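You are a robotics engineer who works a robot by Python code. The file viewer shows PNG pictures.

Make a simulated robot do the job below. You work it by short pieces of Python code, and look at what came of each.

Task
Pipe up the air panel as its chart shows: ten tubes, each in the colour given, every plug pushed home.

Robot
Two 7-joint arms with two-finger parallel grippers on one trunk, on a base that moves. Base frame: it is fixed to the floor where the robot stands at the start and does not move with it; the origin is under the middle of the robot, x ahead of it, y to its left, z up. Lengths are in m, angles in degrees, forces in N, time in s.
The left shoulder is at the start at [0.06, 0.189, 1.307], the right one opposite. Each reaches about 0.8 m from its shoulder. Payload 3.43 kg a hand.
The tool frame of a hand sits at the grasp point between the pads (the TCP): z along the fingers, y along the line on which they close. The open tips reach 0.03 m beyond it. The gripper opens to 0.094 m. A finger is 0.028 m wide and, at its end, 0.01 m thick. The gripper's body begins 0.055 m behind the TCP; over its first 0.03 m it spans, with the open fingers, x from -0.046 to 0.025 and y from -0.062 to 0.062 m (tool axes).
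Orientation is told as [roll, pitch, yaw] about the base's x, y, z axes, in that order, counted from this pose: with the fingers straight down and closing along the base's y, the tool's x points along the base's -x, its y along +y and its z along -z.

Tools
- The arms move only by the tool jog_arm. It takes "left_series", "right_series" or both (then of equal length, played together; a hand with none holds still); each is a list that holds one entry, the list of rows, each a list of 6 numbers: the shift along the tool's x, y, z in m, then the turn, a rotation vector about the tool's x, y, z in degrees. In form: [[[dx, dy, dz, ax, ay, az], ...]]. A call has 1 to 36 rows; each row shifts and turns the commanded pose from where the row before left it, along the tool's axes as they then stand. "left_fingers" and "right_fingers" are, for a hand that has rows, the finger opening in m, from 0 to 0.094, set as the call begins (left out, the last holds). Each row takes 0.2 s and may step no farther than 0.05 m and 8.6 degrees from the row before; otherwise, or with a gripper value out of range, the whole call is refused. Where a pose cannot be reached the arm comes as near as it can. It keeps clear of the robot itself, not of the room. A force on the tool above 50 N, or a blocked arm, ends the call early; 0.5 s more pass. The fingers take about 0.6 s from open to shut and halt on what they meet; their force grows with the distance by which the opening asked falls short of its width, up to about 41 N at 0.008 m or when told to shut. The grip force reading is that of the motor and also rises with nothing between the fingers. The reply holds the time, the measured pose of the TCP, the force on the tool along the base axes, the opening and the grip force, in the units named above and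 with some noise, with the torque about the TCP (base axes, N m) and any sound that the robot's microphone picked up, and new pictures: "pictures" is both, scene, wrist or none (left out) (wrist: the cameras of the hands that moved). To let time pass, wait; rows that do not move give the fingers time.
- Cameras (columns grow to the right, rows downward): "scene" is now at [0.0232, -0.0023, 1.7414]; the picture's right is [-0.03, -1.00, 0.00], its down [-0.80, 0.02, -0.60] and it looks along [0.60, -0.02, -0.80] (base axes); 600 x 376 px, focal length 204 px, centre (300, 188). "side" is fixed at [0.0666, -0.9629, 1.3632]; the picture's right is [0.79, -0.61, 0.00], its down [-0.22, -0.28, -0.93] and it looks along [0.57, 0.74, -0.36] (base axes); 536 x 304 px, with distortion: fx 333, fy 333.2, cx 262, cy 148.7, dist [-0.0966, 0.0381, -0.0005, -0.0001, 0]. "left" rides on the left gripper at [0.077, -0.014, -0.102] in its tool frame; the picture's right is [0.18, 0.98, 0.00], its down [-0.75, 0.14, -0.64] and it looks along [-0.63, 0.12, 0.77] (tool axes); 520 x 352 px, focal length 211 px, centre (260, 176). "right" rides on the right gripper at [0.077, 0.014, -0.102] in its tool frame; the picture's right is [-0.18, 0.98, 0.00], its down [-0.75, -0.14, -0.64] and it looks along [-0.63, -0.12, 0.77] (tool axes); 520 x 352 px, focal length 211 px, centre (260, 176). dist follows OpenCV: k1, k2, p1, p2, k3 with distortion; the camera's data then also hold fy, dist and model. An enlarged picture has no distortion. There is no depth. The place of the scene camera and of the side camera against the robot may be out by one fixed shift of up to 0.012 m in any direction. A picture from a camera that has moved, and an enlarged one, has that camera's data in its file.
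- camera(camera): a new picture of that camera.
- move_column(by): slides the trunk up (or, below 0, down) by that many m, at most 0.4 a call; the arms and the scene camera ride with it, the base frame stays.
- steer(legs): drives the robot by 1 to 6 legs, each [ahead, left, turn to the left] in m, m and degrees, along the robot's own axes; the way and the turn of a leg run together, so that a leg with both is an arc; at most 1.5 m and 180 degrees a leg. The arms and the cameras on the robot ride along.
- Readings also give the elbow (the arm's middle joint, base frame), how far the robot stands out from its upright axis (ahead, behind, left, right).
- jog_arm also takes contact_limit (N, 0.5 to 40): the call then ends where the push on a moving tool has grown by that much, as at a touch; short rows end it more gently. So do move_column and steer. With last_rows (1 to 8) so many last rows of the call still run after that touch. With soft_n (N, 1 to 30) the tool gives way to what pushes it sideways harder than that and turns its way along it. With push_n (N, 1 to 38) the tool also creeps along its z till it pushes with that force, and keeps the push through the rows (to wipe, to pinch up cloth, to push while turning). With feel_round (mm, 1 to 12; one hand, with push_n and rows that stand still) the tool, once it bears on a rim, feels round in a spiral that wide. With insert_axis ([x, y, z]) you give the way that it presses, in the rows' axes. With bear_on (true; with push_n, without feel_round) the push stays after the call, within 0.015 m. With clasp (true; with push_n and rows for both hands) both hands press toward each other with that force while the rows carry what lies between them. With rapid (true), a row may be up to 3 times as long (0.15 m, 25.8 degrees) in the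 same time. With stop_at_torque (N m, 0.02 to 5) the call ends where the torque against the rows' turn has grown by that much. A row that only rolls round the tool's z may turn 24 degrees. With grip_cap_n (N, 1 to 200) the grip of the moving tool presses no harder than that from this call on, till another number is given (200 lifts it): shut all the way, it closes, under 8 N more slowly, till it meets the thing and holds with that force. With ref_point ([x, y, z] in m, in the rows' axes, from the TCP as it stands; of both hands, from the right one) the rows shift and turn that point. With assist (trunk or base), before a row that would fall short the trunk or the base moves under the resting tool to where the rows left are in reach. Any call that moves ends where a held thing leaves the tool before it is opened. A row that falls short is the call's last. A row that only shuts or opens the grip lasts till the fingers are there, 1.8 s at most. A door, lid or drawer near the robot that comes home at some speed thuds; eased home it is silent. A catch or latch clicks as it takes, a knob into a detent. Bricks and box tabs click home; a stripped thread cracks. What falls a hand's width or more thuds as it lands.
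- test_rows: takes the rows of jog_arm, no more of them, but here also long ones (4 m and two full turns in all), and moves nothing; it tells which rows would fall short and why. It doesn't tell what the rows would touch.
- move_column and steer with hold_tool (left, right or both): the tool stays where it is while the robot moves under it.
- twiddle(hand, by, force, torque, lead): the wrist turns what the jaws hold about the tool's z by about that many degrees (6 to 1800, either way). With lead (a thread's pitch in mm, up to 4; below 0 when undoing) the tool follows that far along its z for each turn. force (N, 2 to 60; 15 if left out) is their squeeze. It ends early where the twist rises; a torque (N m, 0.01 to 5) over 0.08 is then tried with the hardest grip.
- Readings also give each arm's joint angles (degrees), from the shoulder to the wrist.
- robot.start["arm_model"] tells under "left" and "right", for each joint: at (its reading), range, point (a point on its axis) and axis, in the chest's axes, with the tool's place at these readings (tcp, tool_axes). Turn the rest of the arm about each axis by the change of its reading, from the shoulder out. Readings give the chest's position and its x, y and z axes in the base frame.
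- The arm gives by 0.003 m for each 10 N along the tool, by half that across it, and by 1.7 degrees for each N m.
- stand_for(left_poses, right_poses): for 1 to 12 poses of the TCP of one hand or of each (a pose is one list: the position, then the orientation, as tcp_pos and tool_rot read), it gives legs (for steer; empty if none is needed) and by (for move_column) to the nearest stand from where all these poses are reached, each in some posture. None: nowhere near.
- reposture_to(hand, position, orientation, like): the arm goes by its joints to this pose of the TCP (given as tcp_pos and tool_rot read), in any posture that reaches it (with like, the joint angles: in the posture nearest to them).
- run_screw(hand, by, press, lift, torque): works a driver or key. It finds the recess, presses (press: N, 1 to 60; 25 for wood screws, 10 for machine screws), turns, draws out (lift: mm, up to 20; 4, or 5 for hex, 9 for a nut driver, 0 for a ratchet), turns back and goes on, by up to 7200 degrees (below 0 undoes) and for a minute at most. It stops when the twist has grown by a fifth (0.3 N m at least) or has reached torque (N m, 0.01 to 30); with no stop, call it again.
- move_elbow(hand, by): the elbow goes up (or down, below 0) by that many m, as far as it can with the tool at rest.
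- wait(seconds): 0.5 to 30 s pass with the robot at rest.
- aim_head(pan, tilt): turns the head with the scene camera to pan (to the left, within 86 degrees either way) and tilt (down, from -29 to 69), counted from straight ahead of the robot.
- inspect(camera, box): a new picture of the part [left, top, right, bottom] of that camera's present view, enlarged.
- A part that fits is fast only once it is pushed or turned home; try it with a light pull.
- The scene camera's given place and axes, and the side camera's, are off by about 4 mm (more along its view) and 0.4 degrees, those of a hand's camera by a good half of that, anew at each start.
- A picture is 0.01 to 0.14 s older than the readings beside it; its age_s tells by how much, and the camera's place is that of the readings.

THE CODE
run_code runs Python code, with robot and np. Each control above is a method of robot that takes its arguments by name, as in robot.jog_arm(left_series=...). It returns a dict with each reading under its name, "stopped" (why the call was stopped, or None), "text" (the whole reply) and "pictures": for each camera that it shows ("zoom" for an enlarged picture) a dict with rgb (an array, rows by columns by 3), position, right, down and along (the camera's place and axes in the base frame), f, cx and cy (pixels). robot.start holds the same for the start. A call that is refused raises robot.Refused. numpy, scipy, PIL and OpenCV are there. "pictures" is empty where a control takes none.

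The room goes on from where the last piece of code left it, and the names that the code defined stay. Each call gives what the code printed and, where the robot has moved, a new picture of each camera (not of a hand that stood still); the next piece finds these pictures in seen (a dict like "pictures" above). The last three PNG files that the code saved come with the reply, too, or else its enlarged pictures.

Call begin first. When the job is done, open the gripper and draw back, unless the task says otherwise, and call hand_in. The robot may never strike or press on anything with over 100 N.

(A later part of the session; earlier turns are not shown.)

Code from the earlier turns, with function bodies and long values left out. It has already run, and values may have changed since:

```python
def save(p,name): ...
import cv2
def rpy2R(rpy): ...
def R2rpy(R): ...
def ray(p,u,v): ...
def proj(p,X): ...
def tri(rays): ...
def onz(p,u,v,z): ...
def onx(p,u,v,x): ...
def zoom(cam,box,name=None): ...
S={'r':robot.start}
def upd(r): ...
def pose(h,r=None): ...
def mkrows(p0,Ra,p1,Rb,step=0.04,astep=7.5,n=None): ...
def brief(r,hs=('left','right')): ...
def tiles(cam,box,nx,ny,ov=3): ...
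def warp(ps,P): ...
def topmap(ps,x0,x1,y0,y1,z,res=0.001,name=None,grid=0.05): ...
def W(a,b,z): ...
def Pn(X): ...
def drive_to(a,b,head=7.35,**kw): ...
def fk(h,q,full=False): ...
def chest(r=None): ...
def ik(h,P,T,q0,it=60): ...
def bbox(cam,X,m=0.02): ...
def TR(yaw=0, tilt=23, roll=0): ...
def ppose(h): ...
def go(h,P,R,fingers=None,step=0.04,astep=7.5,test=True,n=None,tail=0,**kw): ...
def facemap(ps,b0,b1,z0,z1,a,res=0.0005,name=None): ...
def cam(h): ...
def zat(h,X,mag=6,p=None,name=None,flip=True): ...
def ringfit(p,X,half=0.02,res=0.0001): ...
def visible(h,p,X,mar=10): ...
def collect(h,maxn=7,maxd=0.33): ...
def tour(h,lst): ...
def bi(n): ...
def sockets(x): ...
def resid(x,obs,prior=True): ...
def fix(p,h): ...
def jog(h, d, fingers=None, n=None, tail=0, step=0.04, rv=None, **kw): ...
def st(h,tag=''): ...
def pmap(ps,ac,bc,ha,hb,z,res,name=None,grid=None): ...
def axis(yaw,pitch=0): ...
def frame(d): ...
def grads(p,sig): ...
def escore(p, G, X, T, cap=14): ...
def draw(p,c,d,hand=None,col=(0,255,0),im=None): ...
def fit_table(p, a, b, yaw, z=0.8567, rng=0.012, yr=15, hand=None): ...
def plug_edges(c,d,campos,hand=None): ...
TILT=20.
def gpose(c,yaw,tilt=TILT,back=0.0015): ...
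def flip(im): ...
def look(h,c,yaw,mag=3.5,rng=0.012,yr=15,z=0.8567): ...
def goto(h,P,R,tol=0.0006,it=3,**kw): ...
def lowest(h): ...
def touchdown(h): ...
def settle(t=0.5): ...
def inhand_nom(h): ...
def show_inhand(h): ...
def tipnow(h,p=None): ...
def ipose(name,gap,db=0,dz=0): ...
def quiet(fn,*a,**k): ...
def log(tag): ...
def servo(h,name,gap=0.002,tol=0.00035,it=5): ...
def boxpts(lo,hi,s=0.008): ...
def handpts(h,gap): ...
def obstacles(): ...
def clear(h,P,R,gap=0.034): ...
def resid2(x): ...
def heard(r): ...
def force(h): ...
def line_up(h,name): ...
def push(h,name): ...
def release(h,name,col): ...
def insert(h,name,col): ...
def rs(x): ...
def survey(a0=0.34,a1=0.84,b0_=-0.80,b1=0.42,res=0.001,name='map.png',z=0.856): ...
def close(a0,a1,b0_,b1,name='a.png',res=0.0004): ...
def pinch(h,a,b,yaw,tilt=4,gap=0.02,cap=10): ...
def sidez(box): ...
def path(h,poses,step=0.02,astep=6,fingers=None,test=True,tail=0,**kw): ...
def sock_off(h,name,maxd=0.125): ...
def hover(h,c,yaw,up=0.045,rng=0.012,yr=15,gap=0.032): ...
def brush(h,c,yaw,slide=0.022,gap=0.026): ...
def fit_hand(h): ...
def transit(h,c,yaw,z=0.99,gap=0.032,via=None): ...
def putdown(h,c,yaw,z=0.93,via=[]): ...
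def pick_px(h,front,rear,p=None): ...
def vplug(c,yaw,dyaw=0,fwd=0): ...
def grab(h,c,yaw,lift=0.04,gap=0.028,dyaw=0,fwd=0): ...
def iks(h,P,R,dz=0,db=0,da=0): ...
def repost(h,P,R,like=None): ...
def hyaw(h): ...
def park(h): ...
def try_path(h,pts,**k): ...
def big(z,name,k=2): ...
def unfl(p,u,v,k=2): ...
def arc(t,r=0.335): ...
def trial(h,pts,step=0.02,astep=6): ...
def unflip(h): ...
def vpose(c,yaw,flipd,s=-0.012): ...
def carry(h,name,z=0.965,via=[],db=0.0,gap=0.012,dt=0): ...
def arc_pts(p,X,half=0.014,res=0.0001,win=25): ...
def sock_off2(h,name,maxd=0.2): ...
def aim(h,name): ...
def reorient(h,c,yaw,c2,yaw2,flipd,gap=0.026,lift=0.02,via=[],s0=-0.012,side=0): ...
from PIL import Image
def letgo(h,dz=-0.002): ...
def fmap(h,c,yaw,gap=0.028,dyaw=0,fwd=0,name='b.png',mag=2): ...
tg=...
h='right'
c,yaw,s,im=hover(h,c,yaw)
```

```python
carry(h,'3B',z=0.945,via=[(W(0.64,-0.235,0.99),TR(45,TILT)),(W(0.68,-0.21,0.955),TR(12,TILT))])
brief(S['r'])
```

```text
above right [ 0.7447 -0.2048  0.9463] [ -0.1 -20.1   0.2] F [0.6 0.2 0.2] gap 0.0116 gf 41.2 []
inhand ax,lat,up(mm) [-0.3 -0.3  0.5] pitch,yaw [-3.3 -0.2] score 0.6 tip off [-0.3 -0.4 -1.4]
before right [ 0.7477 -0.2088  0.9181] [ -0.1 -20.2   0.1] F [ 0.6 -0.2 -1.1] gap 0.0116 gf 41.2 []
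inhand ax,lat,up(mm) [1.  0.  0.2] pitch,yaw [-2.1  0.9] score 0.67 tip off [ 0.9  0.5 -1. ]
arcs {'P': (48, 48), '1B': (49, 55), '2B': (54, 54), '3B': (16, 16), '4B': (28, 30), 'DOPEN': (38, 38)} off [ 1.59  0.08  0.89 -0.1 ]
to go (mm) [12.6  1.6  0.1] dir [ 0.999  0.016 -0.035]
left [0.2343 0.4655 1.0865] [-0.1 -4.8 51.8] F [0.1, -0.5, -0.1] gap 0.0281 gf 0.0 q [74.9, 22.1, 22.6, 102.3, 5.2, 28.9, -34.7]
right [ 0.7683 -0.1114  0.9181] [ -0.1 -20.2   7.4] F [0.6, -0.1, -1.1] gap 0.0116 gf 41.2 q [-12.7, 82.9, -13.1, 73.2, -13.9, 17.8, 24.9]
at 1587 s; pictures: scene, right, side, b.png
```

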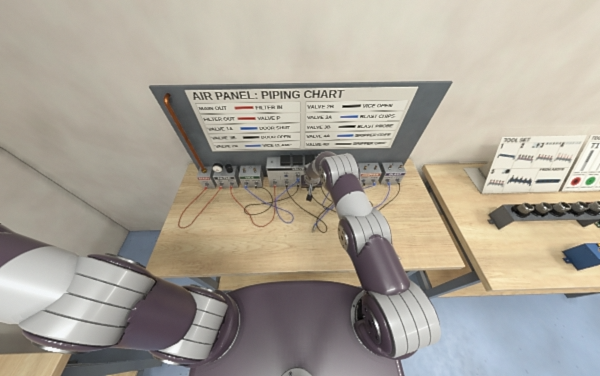

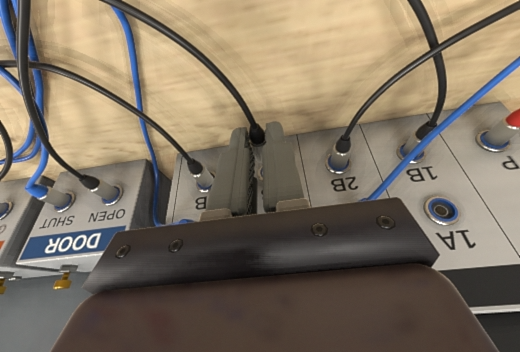

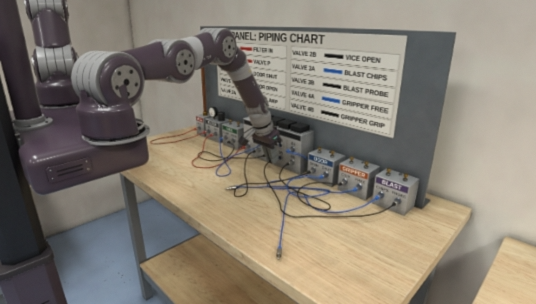

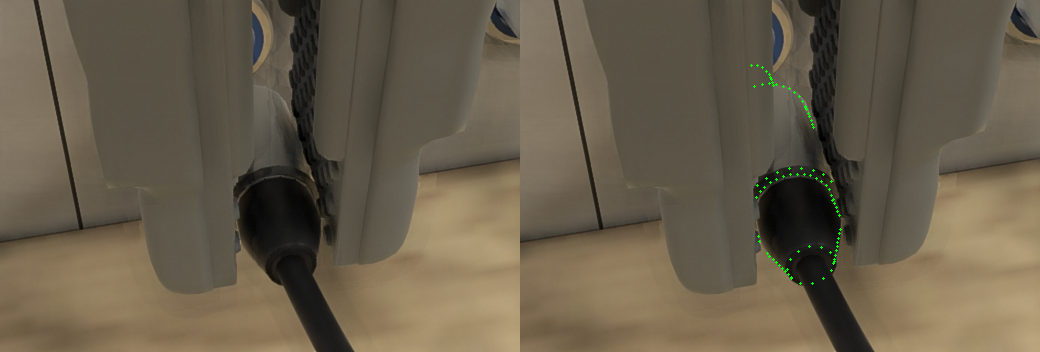

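```python
dt=2
P,R=ipose('3B',0.012);R=TR(0,TILT+dt);P=P-np.array([0,0,0.038*np.radians(dt)])-axis(0)*0.027*np.radians(dt)
go(h,P,R,step=0.01,contact_limit=5);settle();im=fit_hand(h);aim(h,'3B')
insert(h,'3B','black')
```

```text
inhand ax,lat,up(mm) [ 0.4 -0.2  2.8] pitch,yaw [ 4.4 -0.4] score 0.6 tip off [ 0.3 -0.5  5.3]
arcs {'P': (50, 50), '1B': (52, 56), '2B': (58, 58), '3B': (30, 30), '4B': (48, 48), 'DOPEN': (44, 44)} off [ 0.8   0.21  0.25 -0.09]
to go (mm) [11.5 -0.5  0.3] dir [ 0.995 -0.008  0.102]
aim [11.5 -0.5  0.3] 14
aim [ 7.2 -0.3  1.3] 14
aim [ 2.1 -0.9  0.6] 13
aim [1.2 0.1 0.7] 12
3.9:(0,-1,-0) 5.9:(-0,-1,2) 5.8:(-5,-1,2) 6.2:(-8,-1,4) 10.4:(-4,-1,3) 10.9:(-3,-2,1) 11.9:(-6,-1,3) 11.4:(-8,1,4) 12.6:(-11,1,5) 13.3:(-13,0,4) 17.7:(-11,-0,4)['heard: snap'] 17.8:(-14,1,6) 18.0:(-18,1,4)
snap True depth [-15.2   0.   -0.3] 10
pull -11.8 -7.9 -5.9 -4.5 0.8 2.1 depth [-15.1  -0.   -0.4] 10
[]
[]
off right [ 0.7559 -0.2045  0.9626] [  0.3 -21.4  -0.1] F [-0.5 -0.1  0.3] gap 0.0285 gf 0.0 []
at 1608 s; pictures: scene, right, side, c.png
```

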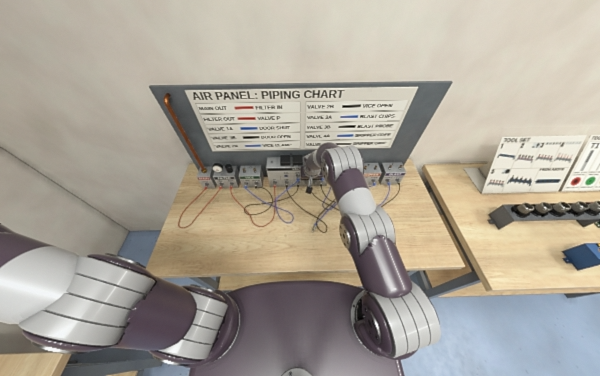

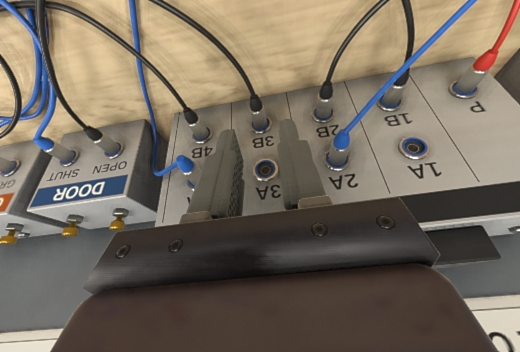

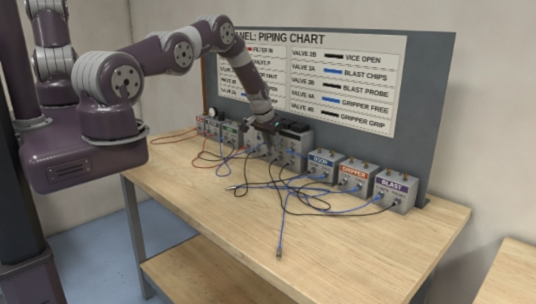

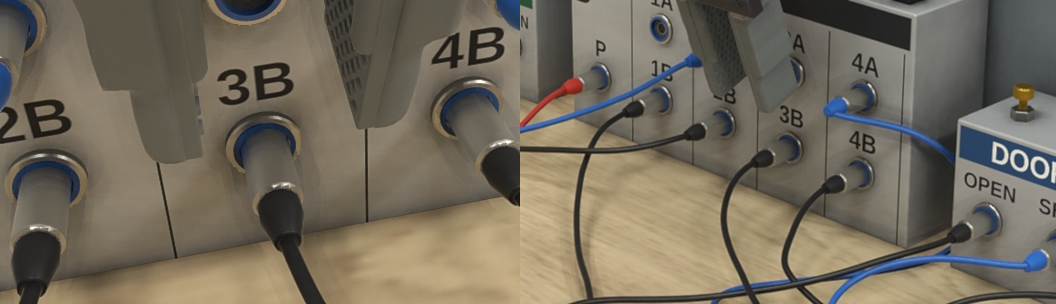

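```python
park('right');settle()
im=survey(0.36,0.82,-0.75,0.0,0.0006,'map.png')
for db in(0,-0.05,-0.1):
    print('base b',-0.13+db)
    for n in['C1','s3A']:
        o=iks('right',*tg[n],db=db)
        print(' ',n,[(round(m),q.round().astype(int).tolist()) for m,q in o[:2]])
```

```text
base b -0.13
  C1 [(23, [29, 36, 67, 60, -36, 32, 147]), (7, [29, 28, 88, 37, 150, -40, -41])]
  s3A [(25, [-12, 68, 13, 48, -8, 30, 18])]
base b -0.18
  C1 [(19, [22, 31, 71, 62, -35, 31, 153]), (6, [22, 24, 89, 44, 151, -38, -34])]
  s3A [(20, [-17, 72, 11, 43, -10, 35, 25])]
base b -0.23
  C1 [(13, [13, 29, 73, 64, -32, 30, 159]), (4, [13, 21, 91, 46, 154, -37, -28])]
  s3A [(13, [-22, 80, 6, 34, -11, 42, 29])]
at 1613 s; pictures: scene, right, side, map.png
```

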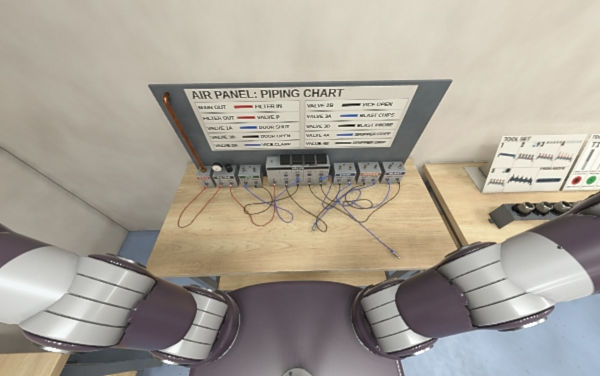

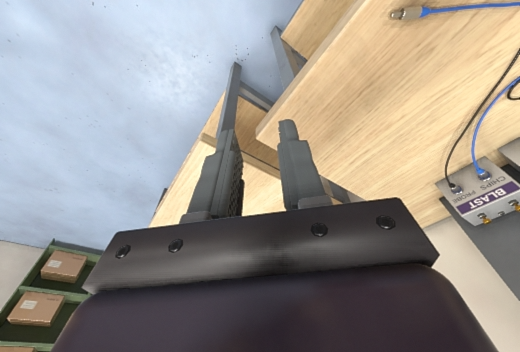

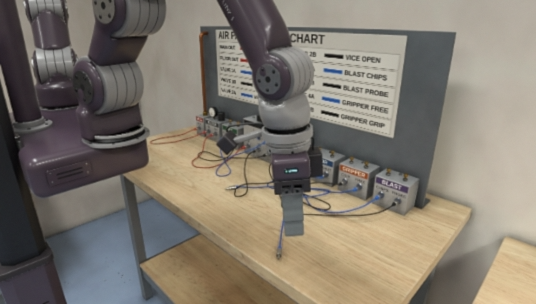

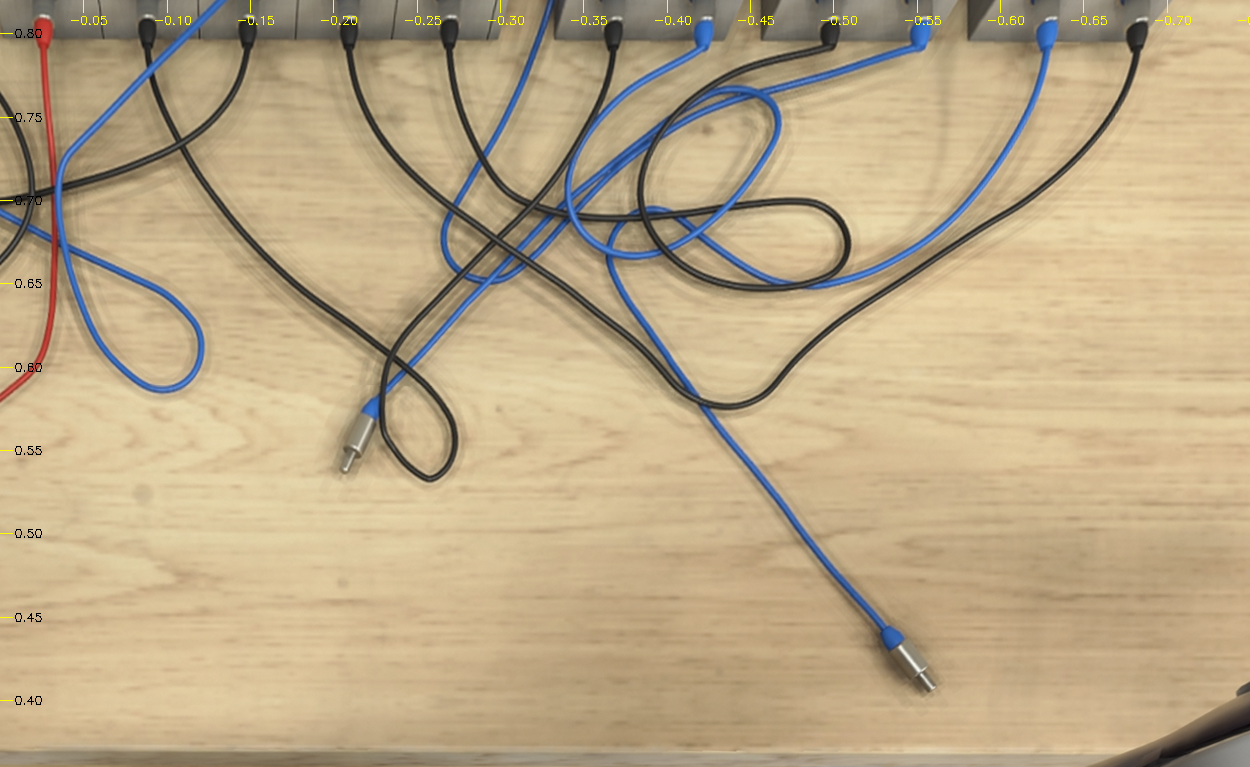

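```python
c=[0.416,-0.551];yaw=-143
P,R=gpose(c,yaw);q=Pn(P)
pts=[(W(0.40,-0.63,1.06),TR(-70,5)),(W(0.45,-0.55,1.02),TR(-120,14)),(W(q[0],q[1],0.99),R),(P+[0,0,0.045],R)]
if try_path(h,pts,step=0.04,astep=7.5,fingers=0.032):
    c,yaw,s,im=hover(h,c,yaw)
    Image.fromarray(im).save('a.png');brief(S['r'])
    fmap(h,c,yaw,0.026)
```

```text
clear 0.2019
hover right [ 0.4364 -0.5361  0.9294] [   0.1  -20.  -142.9] F [-0.2  1.   0.5] gap 0.0314 gf 0.1 []
plug [ 0.4164 -0.5525  0.8567] -141.7 score 0.71
left [0.2351 0.4648 1.0865] [ 0.  -4.8 51.8] F [0.1, -0.5, 0.2] gap 0.0281 gf 0.1 q [74.8, 21.8, 22.1, 102.4, 5.1, 29.6, -34.5]
right [ 0.5014 -0.4759  0.9294] [   0.1  -20.  -135.6] F [-0.3, 1.0, 0.5] gap 0.0314 gf 0.1 q [29.1, 47.0, 25.8, 97.2, -46.5, 25.6, 158.6]
at 1618 s; pictures: scene, right, side, a.png, b.png
```

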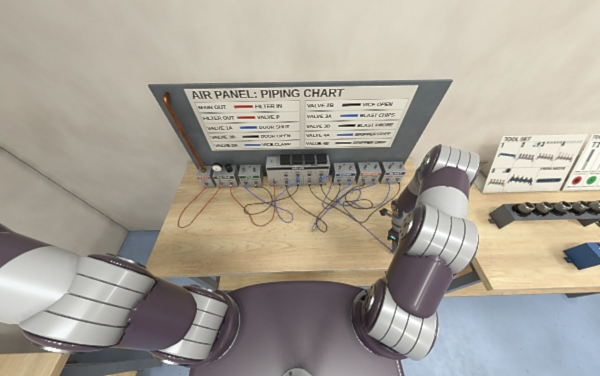

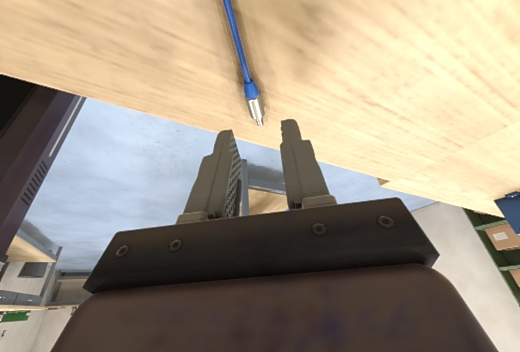

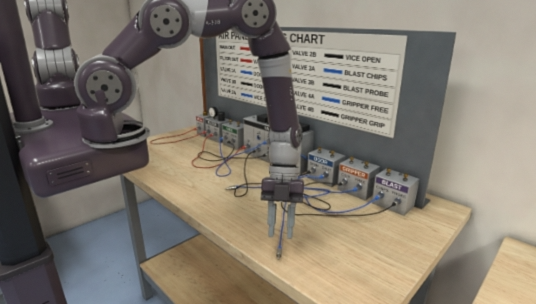

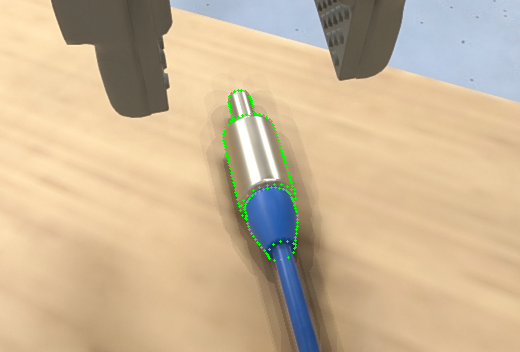

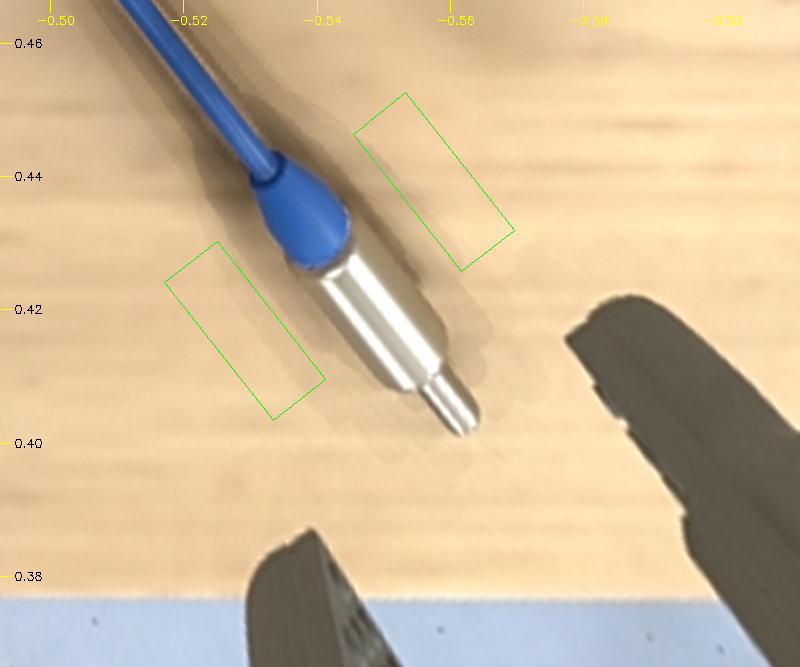

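```python
grab(h,c,yaw,lift=0.04,gap=0.026)
```

```text
plug [ 0.4168 -0.5506  0.8567] -141.4 score 0.74
STOPPED: stopped in row 12 (right hand): the force on the tool changed by as much as was asked; the commanded pose now 
touch right [ 0.4371 -0.5355  0.8837] [  -0.2  -20.  -141. ] F [-0.6  0.4 -0.1] gap 0.0267 gf 0.0 []
lowest 0.8503
fine [-0.3 -0.   0.2] 0.76
shut right [ 0.4339 -0.5344  0.8832] [  -0.2  -20.1 -141.2] F [1.3 0.1 1.5] gap 0.0114 gf 40.6 []
lifted right [ 0.4336 -0.5351  0.9244] [  -0.2  -20.  -141.2] F [-0.1  0.1  0.2] gap 0.0114 gf 40.9 []
inhand ax,lat,up(mm) [ 0.8 -0.1  0.2] pitch,yaw [-2.2 -0.1] score 0.81 tip off [ 0.8 -0.2 -1. ]
at 1626 s; pictures: scene, right, side, a.png
```

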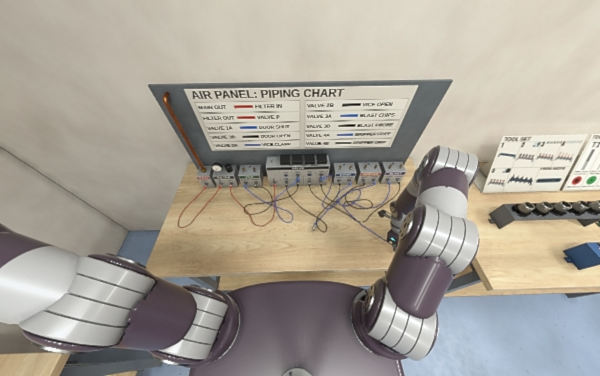

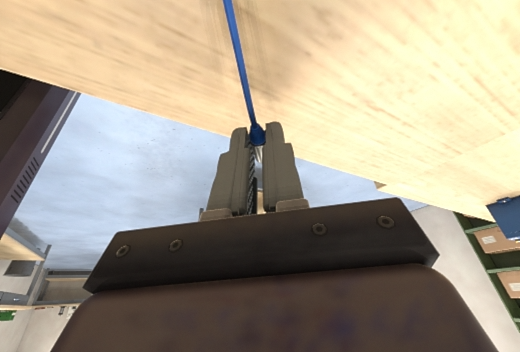

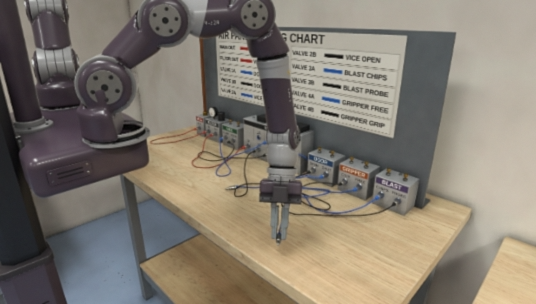

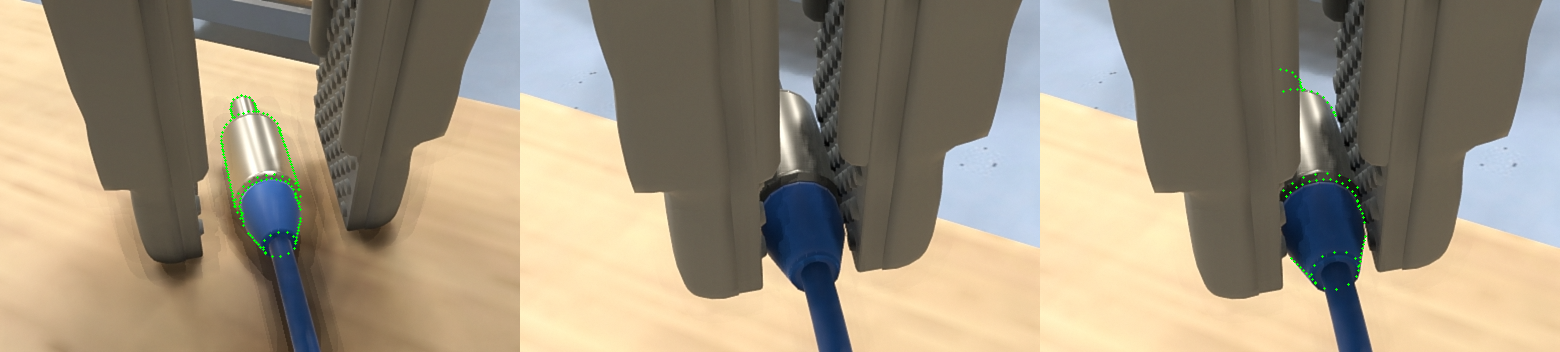

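```python
path(h,[(W(0.47,-0.46,0.975),TR(-135,TILT)),(W(0.54,-0.35,1.02),TR(-105,TILT)),(W(0.63,-0.27,1.03),TR(-55,TILT))],step=0.02,astep=7)
settle();brief(S['r']);sidez([200,120,400,250])
```

```text
left [0.2348 0.4655 1.0854] [-0.1 -4.8 51.8] F [-0.9, 0.8, -0.5] gap 0.0281 gf 0.0 q [74.8, 21.7, 22.2, 102.5, 5.1, 29.6, -34.5]
right [ 0.6588 -0.1872  1.0314] [ -0.1 -20.4 -48. ] F [-0.2, 0.5, -0.4] gap 0.0114 gf 41.0 q [-14.6, 40.9, 15.4, 93.1, -41.2, 29.8, 105.6]
at 1632 s; pictures: scene, right, side, 3611_zoom.png
```

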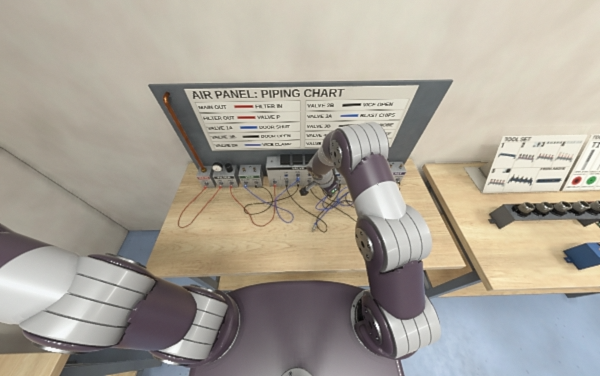

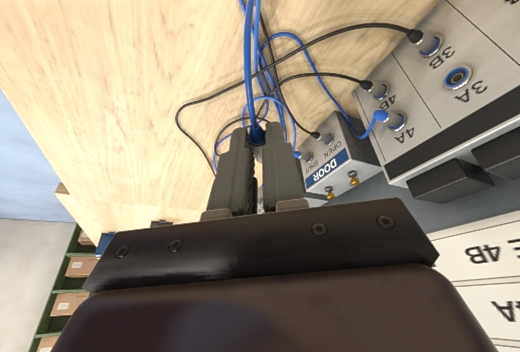

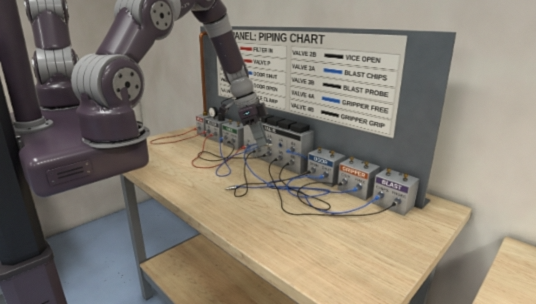

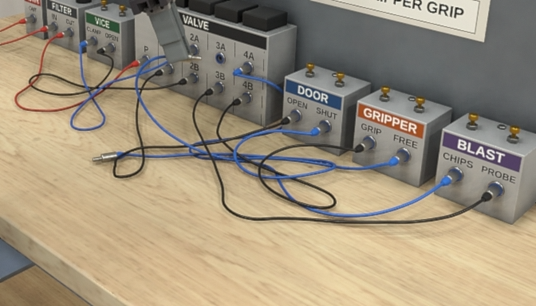

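```python
carry(h,'3A',z=0.995,via=[(W(0.68,-0.225,1.01),TR(-20,TILT))])
brief(S['r'])
```

```text
above right [ 0.7443 -0.2051  0.9942] [  0.2 -20.2   0.5] F [0.3 0.8 0.2] gap 0.0114 gf 40.9 []
inhand ax,lat,up(mm) [ 0.5 -0.3 -0.3] pitch,yaw [ 0.1 -0.2] score 0.77 tip off [ 0.5 -0.4 -0.2]
before right [ 0.7488 -0.2064  0.9657] [  0.  -20.2   0.1] F [0.1 0.2 0.5] gap 0.0114 gf 40.7 []
inhand ax,lat,up(mm) [ 0.2 -0.2  0. ] pitch,yaw [0.3 0.2] score 0.73 tip off [ 0.2 -0.1  0.2]
arcs {'P': (48, 48), '1A': (90, 90), '1B': (51, 51), '2A': (60, 60), '2B': (61, 61), '3A': (19, 19), '4A': (43, 54), '4B': (51, 51), 'DOPEN': (42, 42)} off [-0.35 -0.33  0.35 -0.09]
to go (mm) [11.1  1.2  1.7] dir [1.    0.002 0.008]
left [0.2348 0.4655 1.0854] [-0.1 -4.8 51.8] F [0.7, 0.2, 0.2] gap 0.0281 gf 0.1 q [74.9, 21.6, 22.2, 102.5, 5.1, 29.6, -34.6]
right [ 0.7691 -0.1089  0.9657] [  0.  -20.2   7.4] F [0.1, 0.2, 0.5] gap 0.0114 gf 40.7 q [-12.7, 68.8, -0.1, 70.9, -11.9, 21.1, 22.8]
at 1637 s; pictures: scene, right, side, b.png
```

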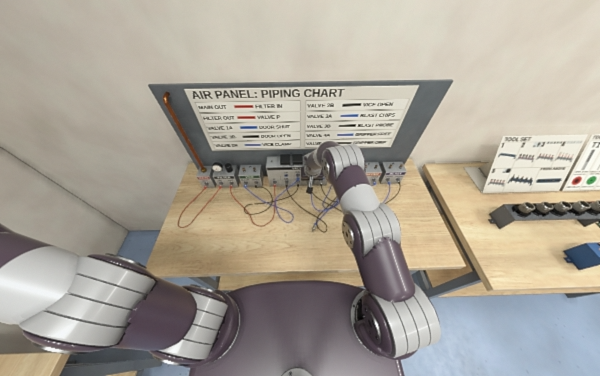

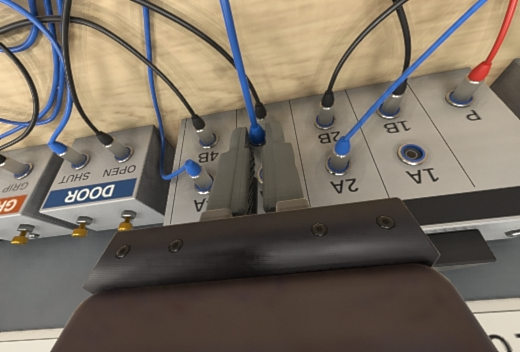

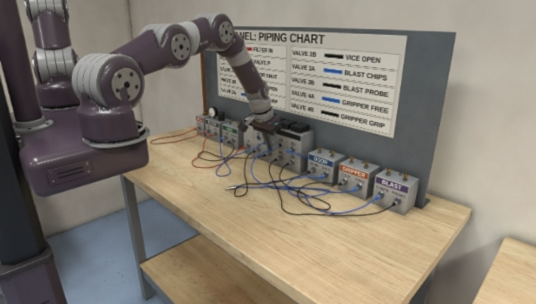

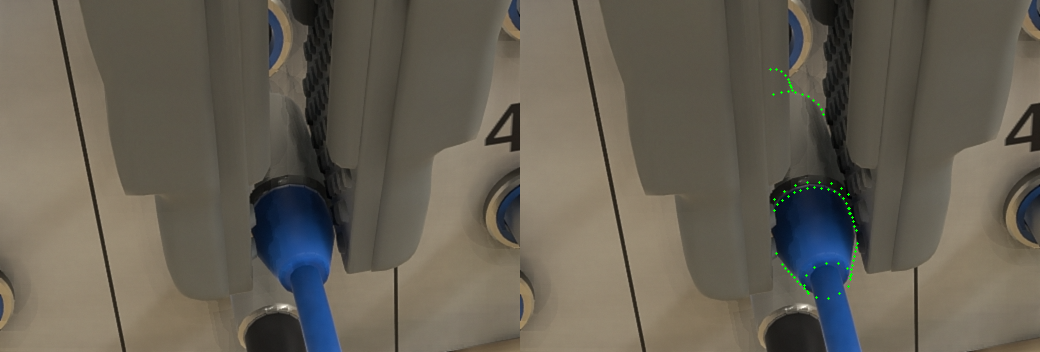

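```python
insert(h,'3A','blue')
park('right');settle()
im=survey(0.44,0.82,-0.5,0.0,0.00045,'map.png')
```

```text
aim [11.1  1.2  1.7] 23
aim [ 5.3 -0.  -0.1] 23
aim [3.2 0.  0.9] 24
aim [ 1.1  0.1 -0. ] 23
3.1:(-1,-0,0) 5.0:(0,-0,1) 6.4:(-1,-2,1) 5.9:(-3,-2,1) 9.1:(-3,-1,0) 10.7:(-6,-2,1) 11.1:(-9,-2,2) 11.0:(-12,-2,2) 14.4:(-10,-0,2) 15.9:(-10,-2,3)['heard: snap'] 17.2:(-12,-2,2) 17.6:(-16,-3,4) 18.8:(-20,-3,3)
snap True depth [-15.9   0.1   0.7] 21
pull -10.9 -5.0 -2.6 0.7 3.6 depth [-16.8   0.1   0.2] 23
[]
[]
off right [ 0.7574 -0.2062  1.0162] [  0.1 -20.1  -0.3] F [-0.3  0.1  0.8] gap 0.0281 gf 0.0 []
at 1661 s; pictures: scene, right, side, c.png, map.png
```

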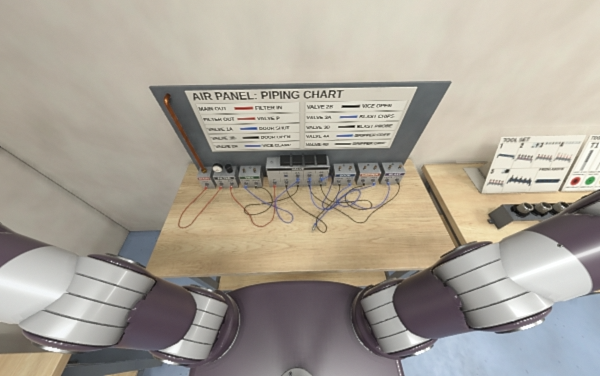

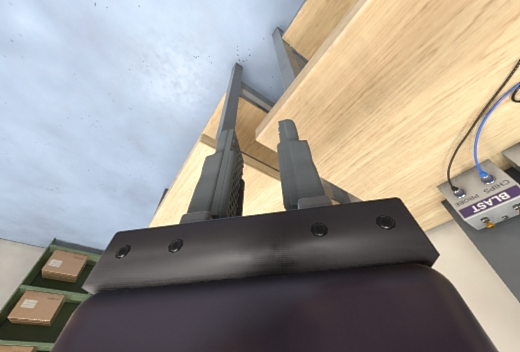

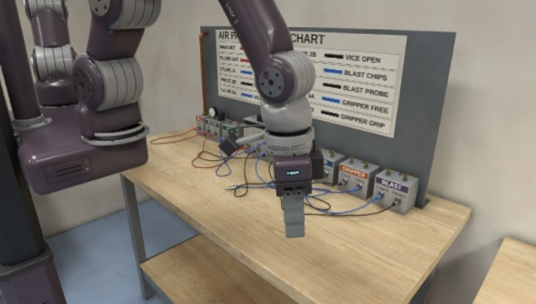

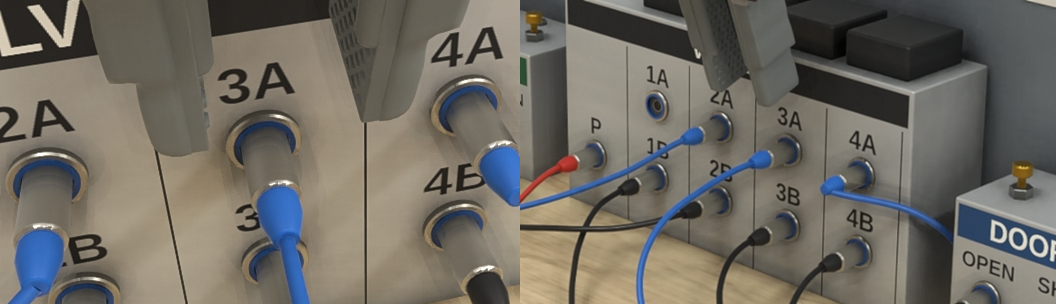

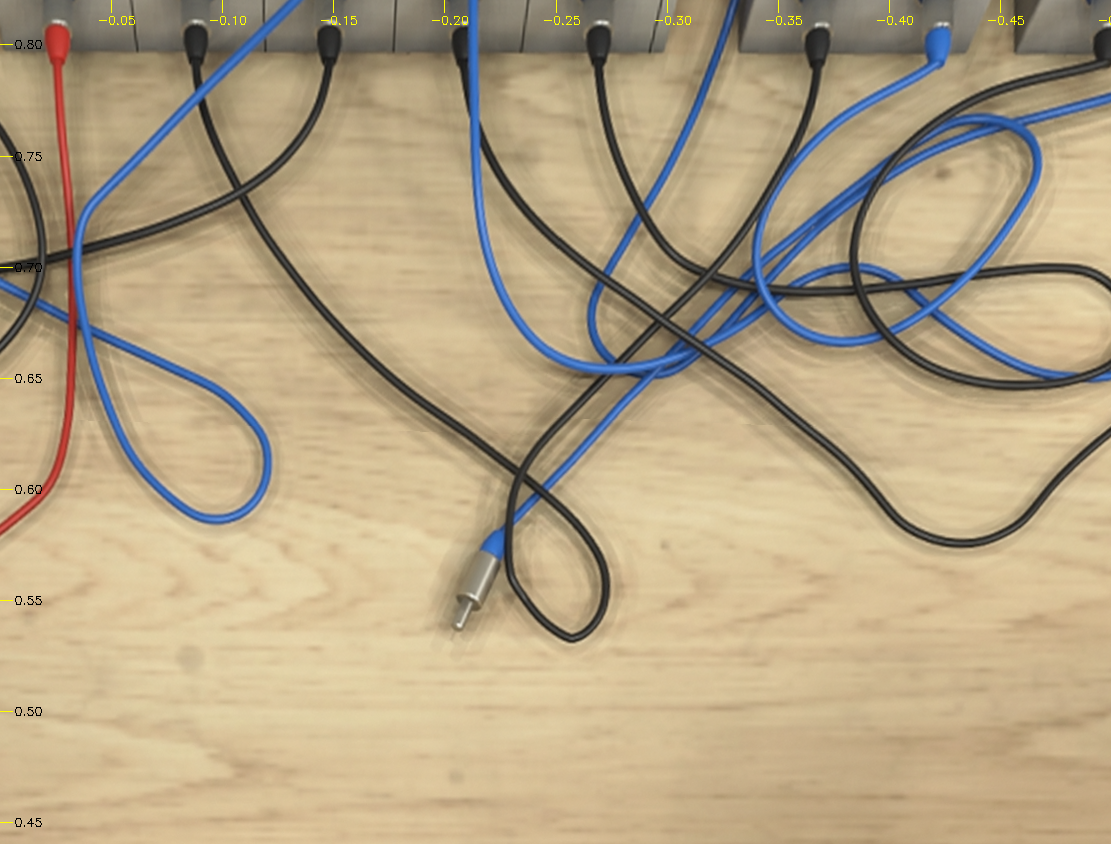

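```python
for hh in('right','left'):
    print(hh,[(round(m),q.round().astype(int).tolist()) for m,q in iks(hh,*gpose([0.549,-0.21],158))[:2]],[(round(m),q.round().astype(int).tolist()) for m,q in iks(hh,*ipose('1A',-0.015))[:1]])
R=TR(0,0)
path(h,[(W(0.48,-0.48,1.03),TR(-20,0)),(W(0.56,-0.272,0.98),R),(W(0.56,-0.272,0.935),R)],step=0.04,astep=7.5,fingers=0.02);settle();brief(S['r'])
p=fix(zat(h,W(0.555,-0.25,0.853),mag=2),h)
im=pmap([p],0.56,-0.25,0.06,0.08,0.854,0.0002,'a.png',0.02)
```

```text
right [(7, [-9, 65, 26, 60, 14, 48, -160])] [(10, [-24, 85, 3, 29, -11, 45, 30])]
left [] [(22, [-16, 71, 12, 45, -10, 33, 23])]
left [0.2348 0.464  1.0858] [ 0.  -4.7 51.8] F [-0.3, 0.6, 0.1] gap 0.0281 gf 0.1 q [74.8, 22.1, 23.0, 102.0, 5.2, 28.8, -34.7]
right [ 0.5914 -0.1967  0.9362] [-0.1 -0.1  7.2] F [0.1, 0.2, 0.0] gap 0.0202 gf 0.0 q [-7.3, 49.5, 18.7, 97.0, -0.3, 14.6, 7.6]
at 1666 s; pictures: scene, right, side, a.png
```

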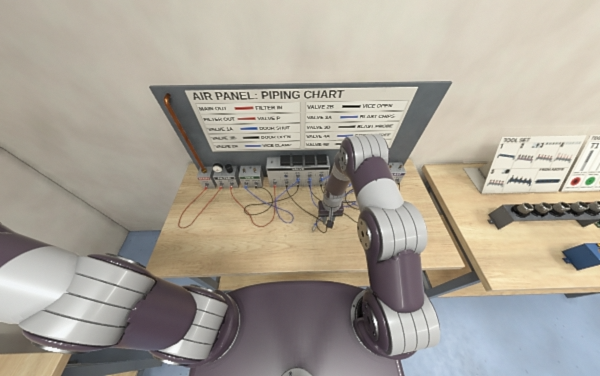

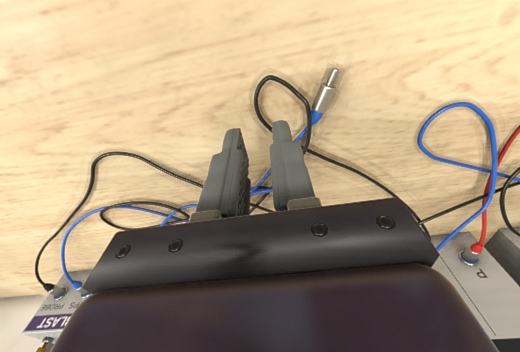

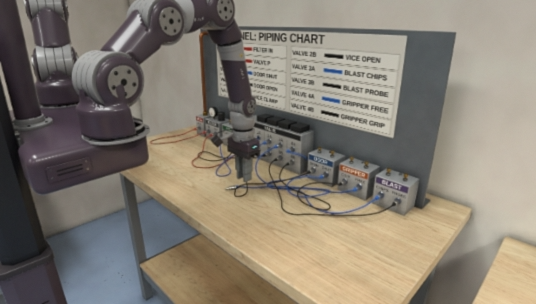

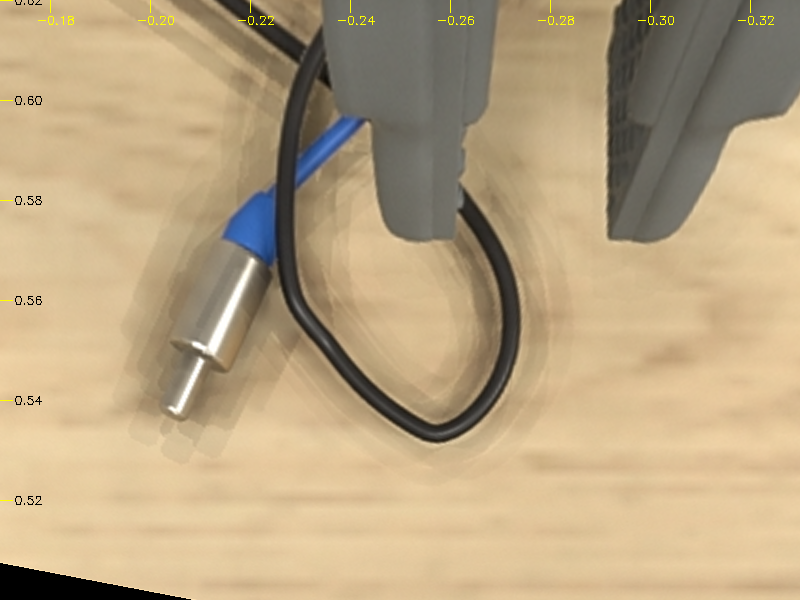

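```python
pinch(h,0.559,-0.270,0,tilt=0,gap=0.02,cap=10)
assert S['r']['right_finger_gap']>0.002
p0=Pn(pose(h)[0])
path(h,[(W(p0[0],p0[1]-0.005,p0[2]+0.004),TR(0,0)),(W(0.562,-0.325,p0[2]+0.005),TR(10,0))],step=0.005);settle();st(h)
p=fix(cam(h),h);im=pmap([p],0.57,-0.27,0.08,0.11,0.854,0.00025,'a.png',0.02)
```

```text
clear 0.1599999999999998
STOPPED: stopped in row 12 (right hand): the force on the tool changed by as much as was asked; the commanded pose now 
touch right [ 0.5612 -0.2689  0.8802] [ 0.3 -0.1 -0.2] F [-0.  -0.2  0.1] gap 0.0202 gf 0.0 []
pinched right [ 0.561  -0.2692  0.8805] [ 0.2 -0.1 -0.3] F [0.2 0.2 0.3] gap 0.0035 gf 9.7 []
 right [ 0.5732 -0.3211  0.8879] [ 0.1 -1.7 10.6] F [16.8 22.3  2.5] gap 0.0042 gf 11.1 []
at 1676 s; pictures: scene, right, side, a.png
```

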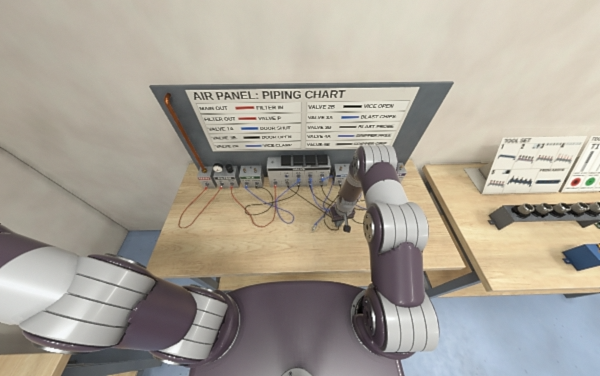

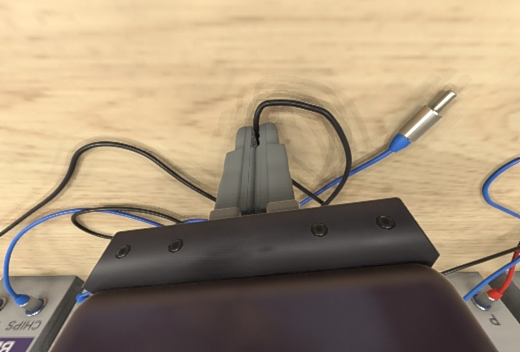

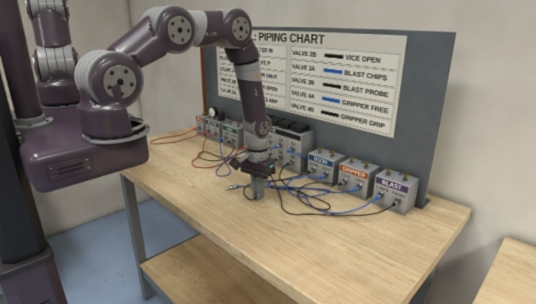

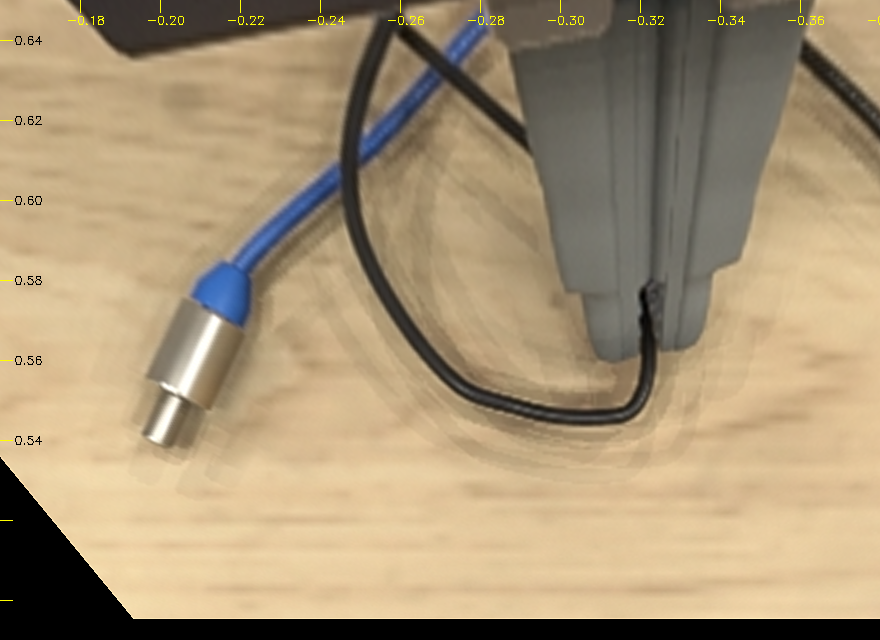

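```python
print(heard(S['r']))
r=jog(h,W(0.022,0.010,-0.002),step=0.005,tail=2);st(h);print(heard(r))
p=fix(cam(h),h);im=pmap([p],0.57,-0.27,0.08,0.11,0.854,0.00025,'a.png',0.02)
z=zat('side',W(0.76,-0.09,0.89),mag=6);Image.fromarray(cv2.resize(z['rgb'],None,fx=2,fy=2,interpolation=cv2.INTER_CUBIC)).save('b.png')
z=zat('scene',W(0.76,-0.09,0.89),mag=6);Image.fromarray(cv2.resize(z['rgb'],None,fx=2,fy=2,interpolation=cv2.INTER_CUBIC)).save('c.png')
```

```text
[]
 right [ 0.585  -0.3173  0.8839] [ 0.  -0.2 10. ] F [ 2.2  2.3 -0.1] gap 0.004 gf 9.7 []
[]
at 1677 s; pictures: scene, right, side, a.png, b.png, c.png
```

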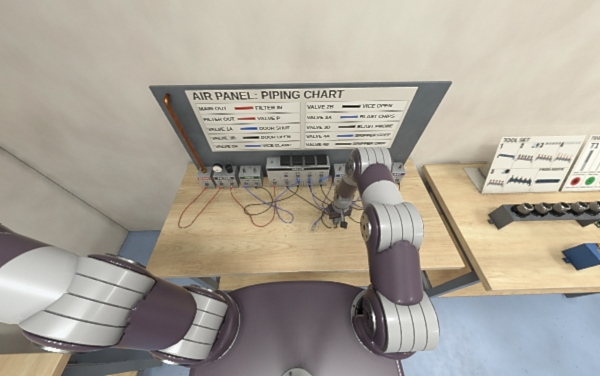

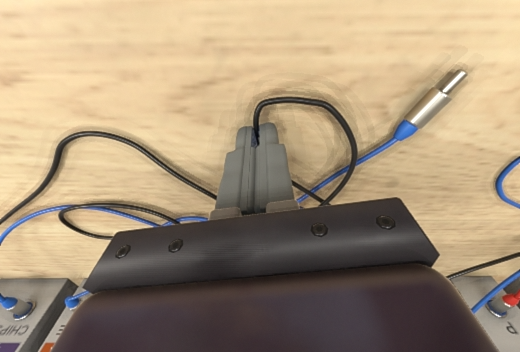

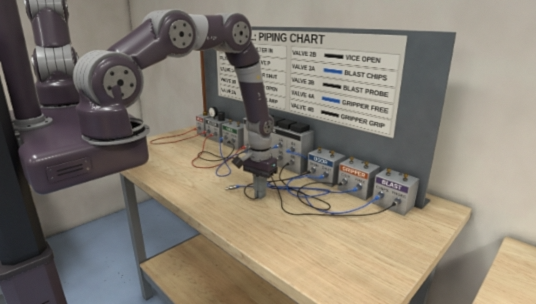

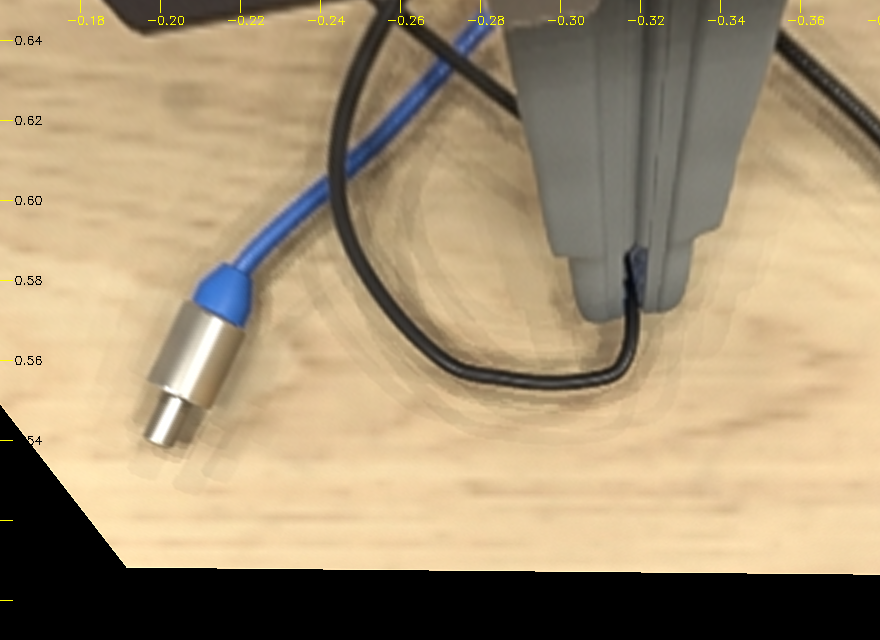

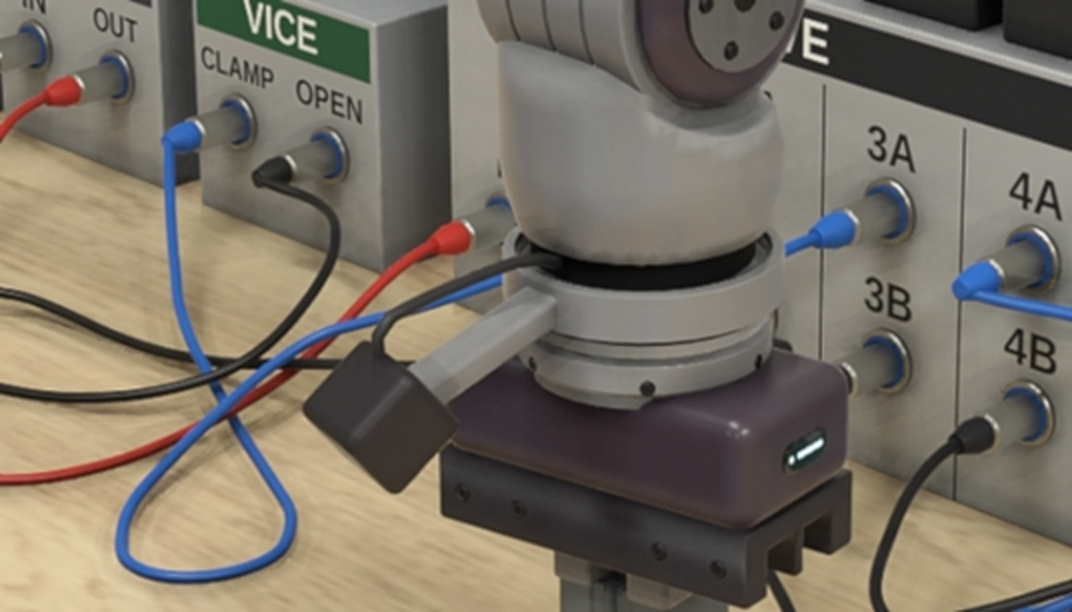

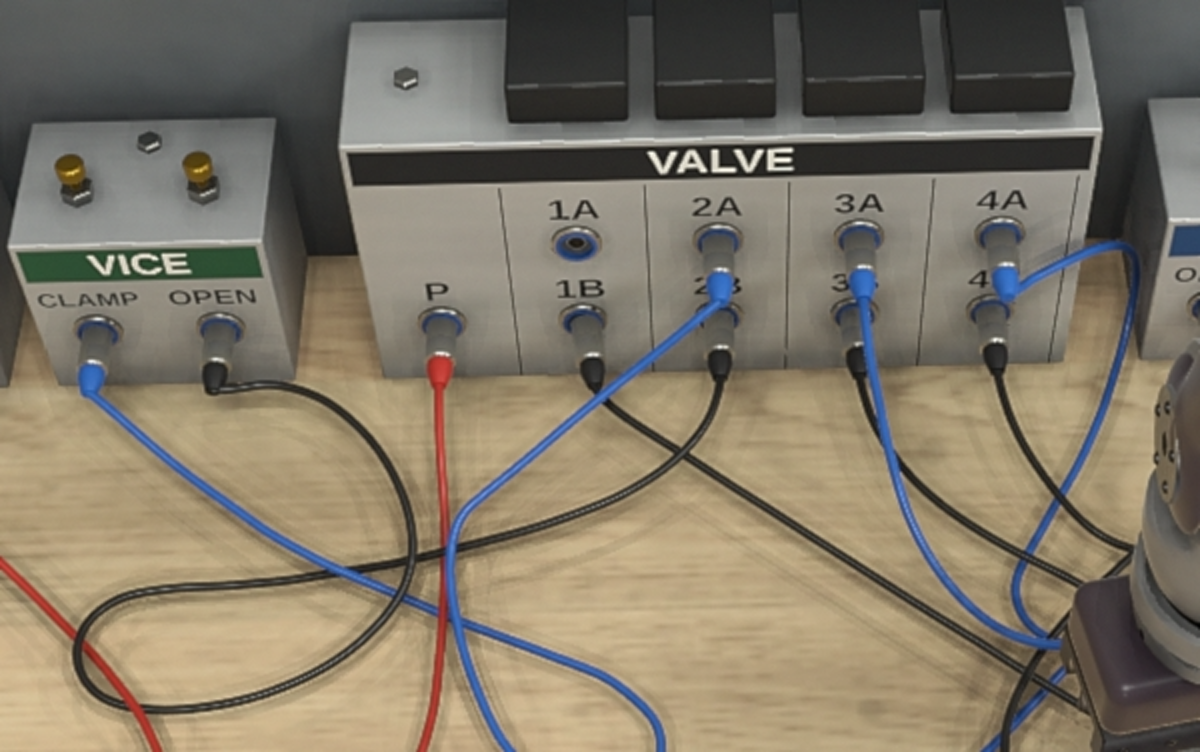

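```python
r=jog(h,W(0.008,0.002,0),step=0.005,tail=2);st(h)
letgo(h,-0.001);print(heard(S['r']))
park(h);settle()
im=survey(0.44,0.82,-0.5,0.0,0.00045,'map.png')
z=zat('side',W(0.76,-0.09,0.89),mag=6);Image.fromarray(cv2.resize(z['rgb'],None,fx=2,fy=2,interpolation=cv2.INTER_CUBIC)).save('b.png')
```

```text
right [ 0.5923 -0.3143  0.8825] [-0.1  0.1 10.2] F [-0.6 -0.2 -0.1] gap 0.004 gf 9.8 []
 right [ 0.5935 -0.3151  0.9431] [-0.1  0.  10.2] F [ 0.2  0.2 -0.4] gap 0.0187 gf 0.3 []
[]
['heard: pop']
at 1685 s; pictures: scene, right, side, map.png, b.png
```

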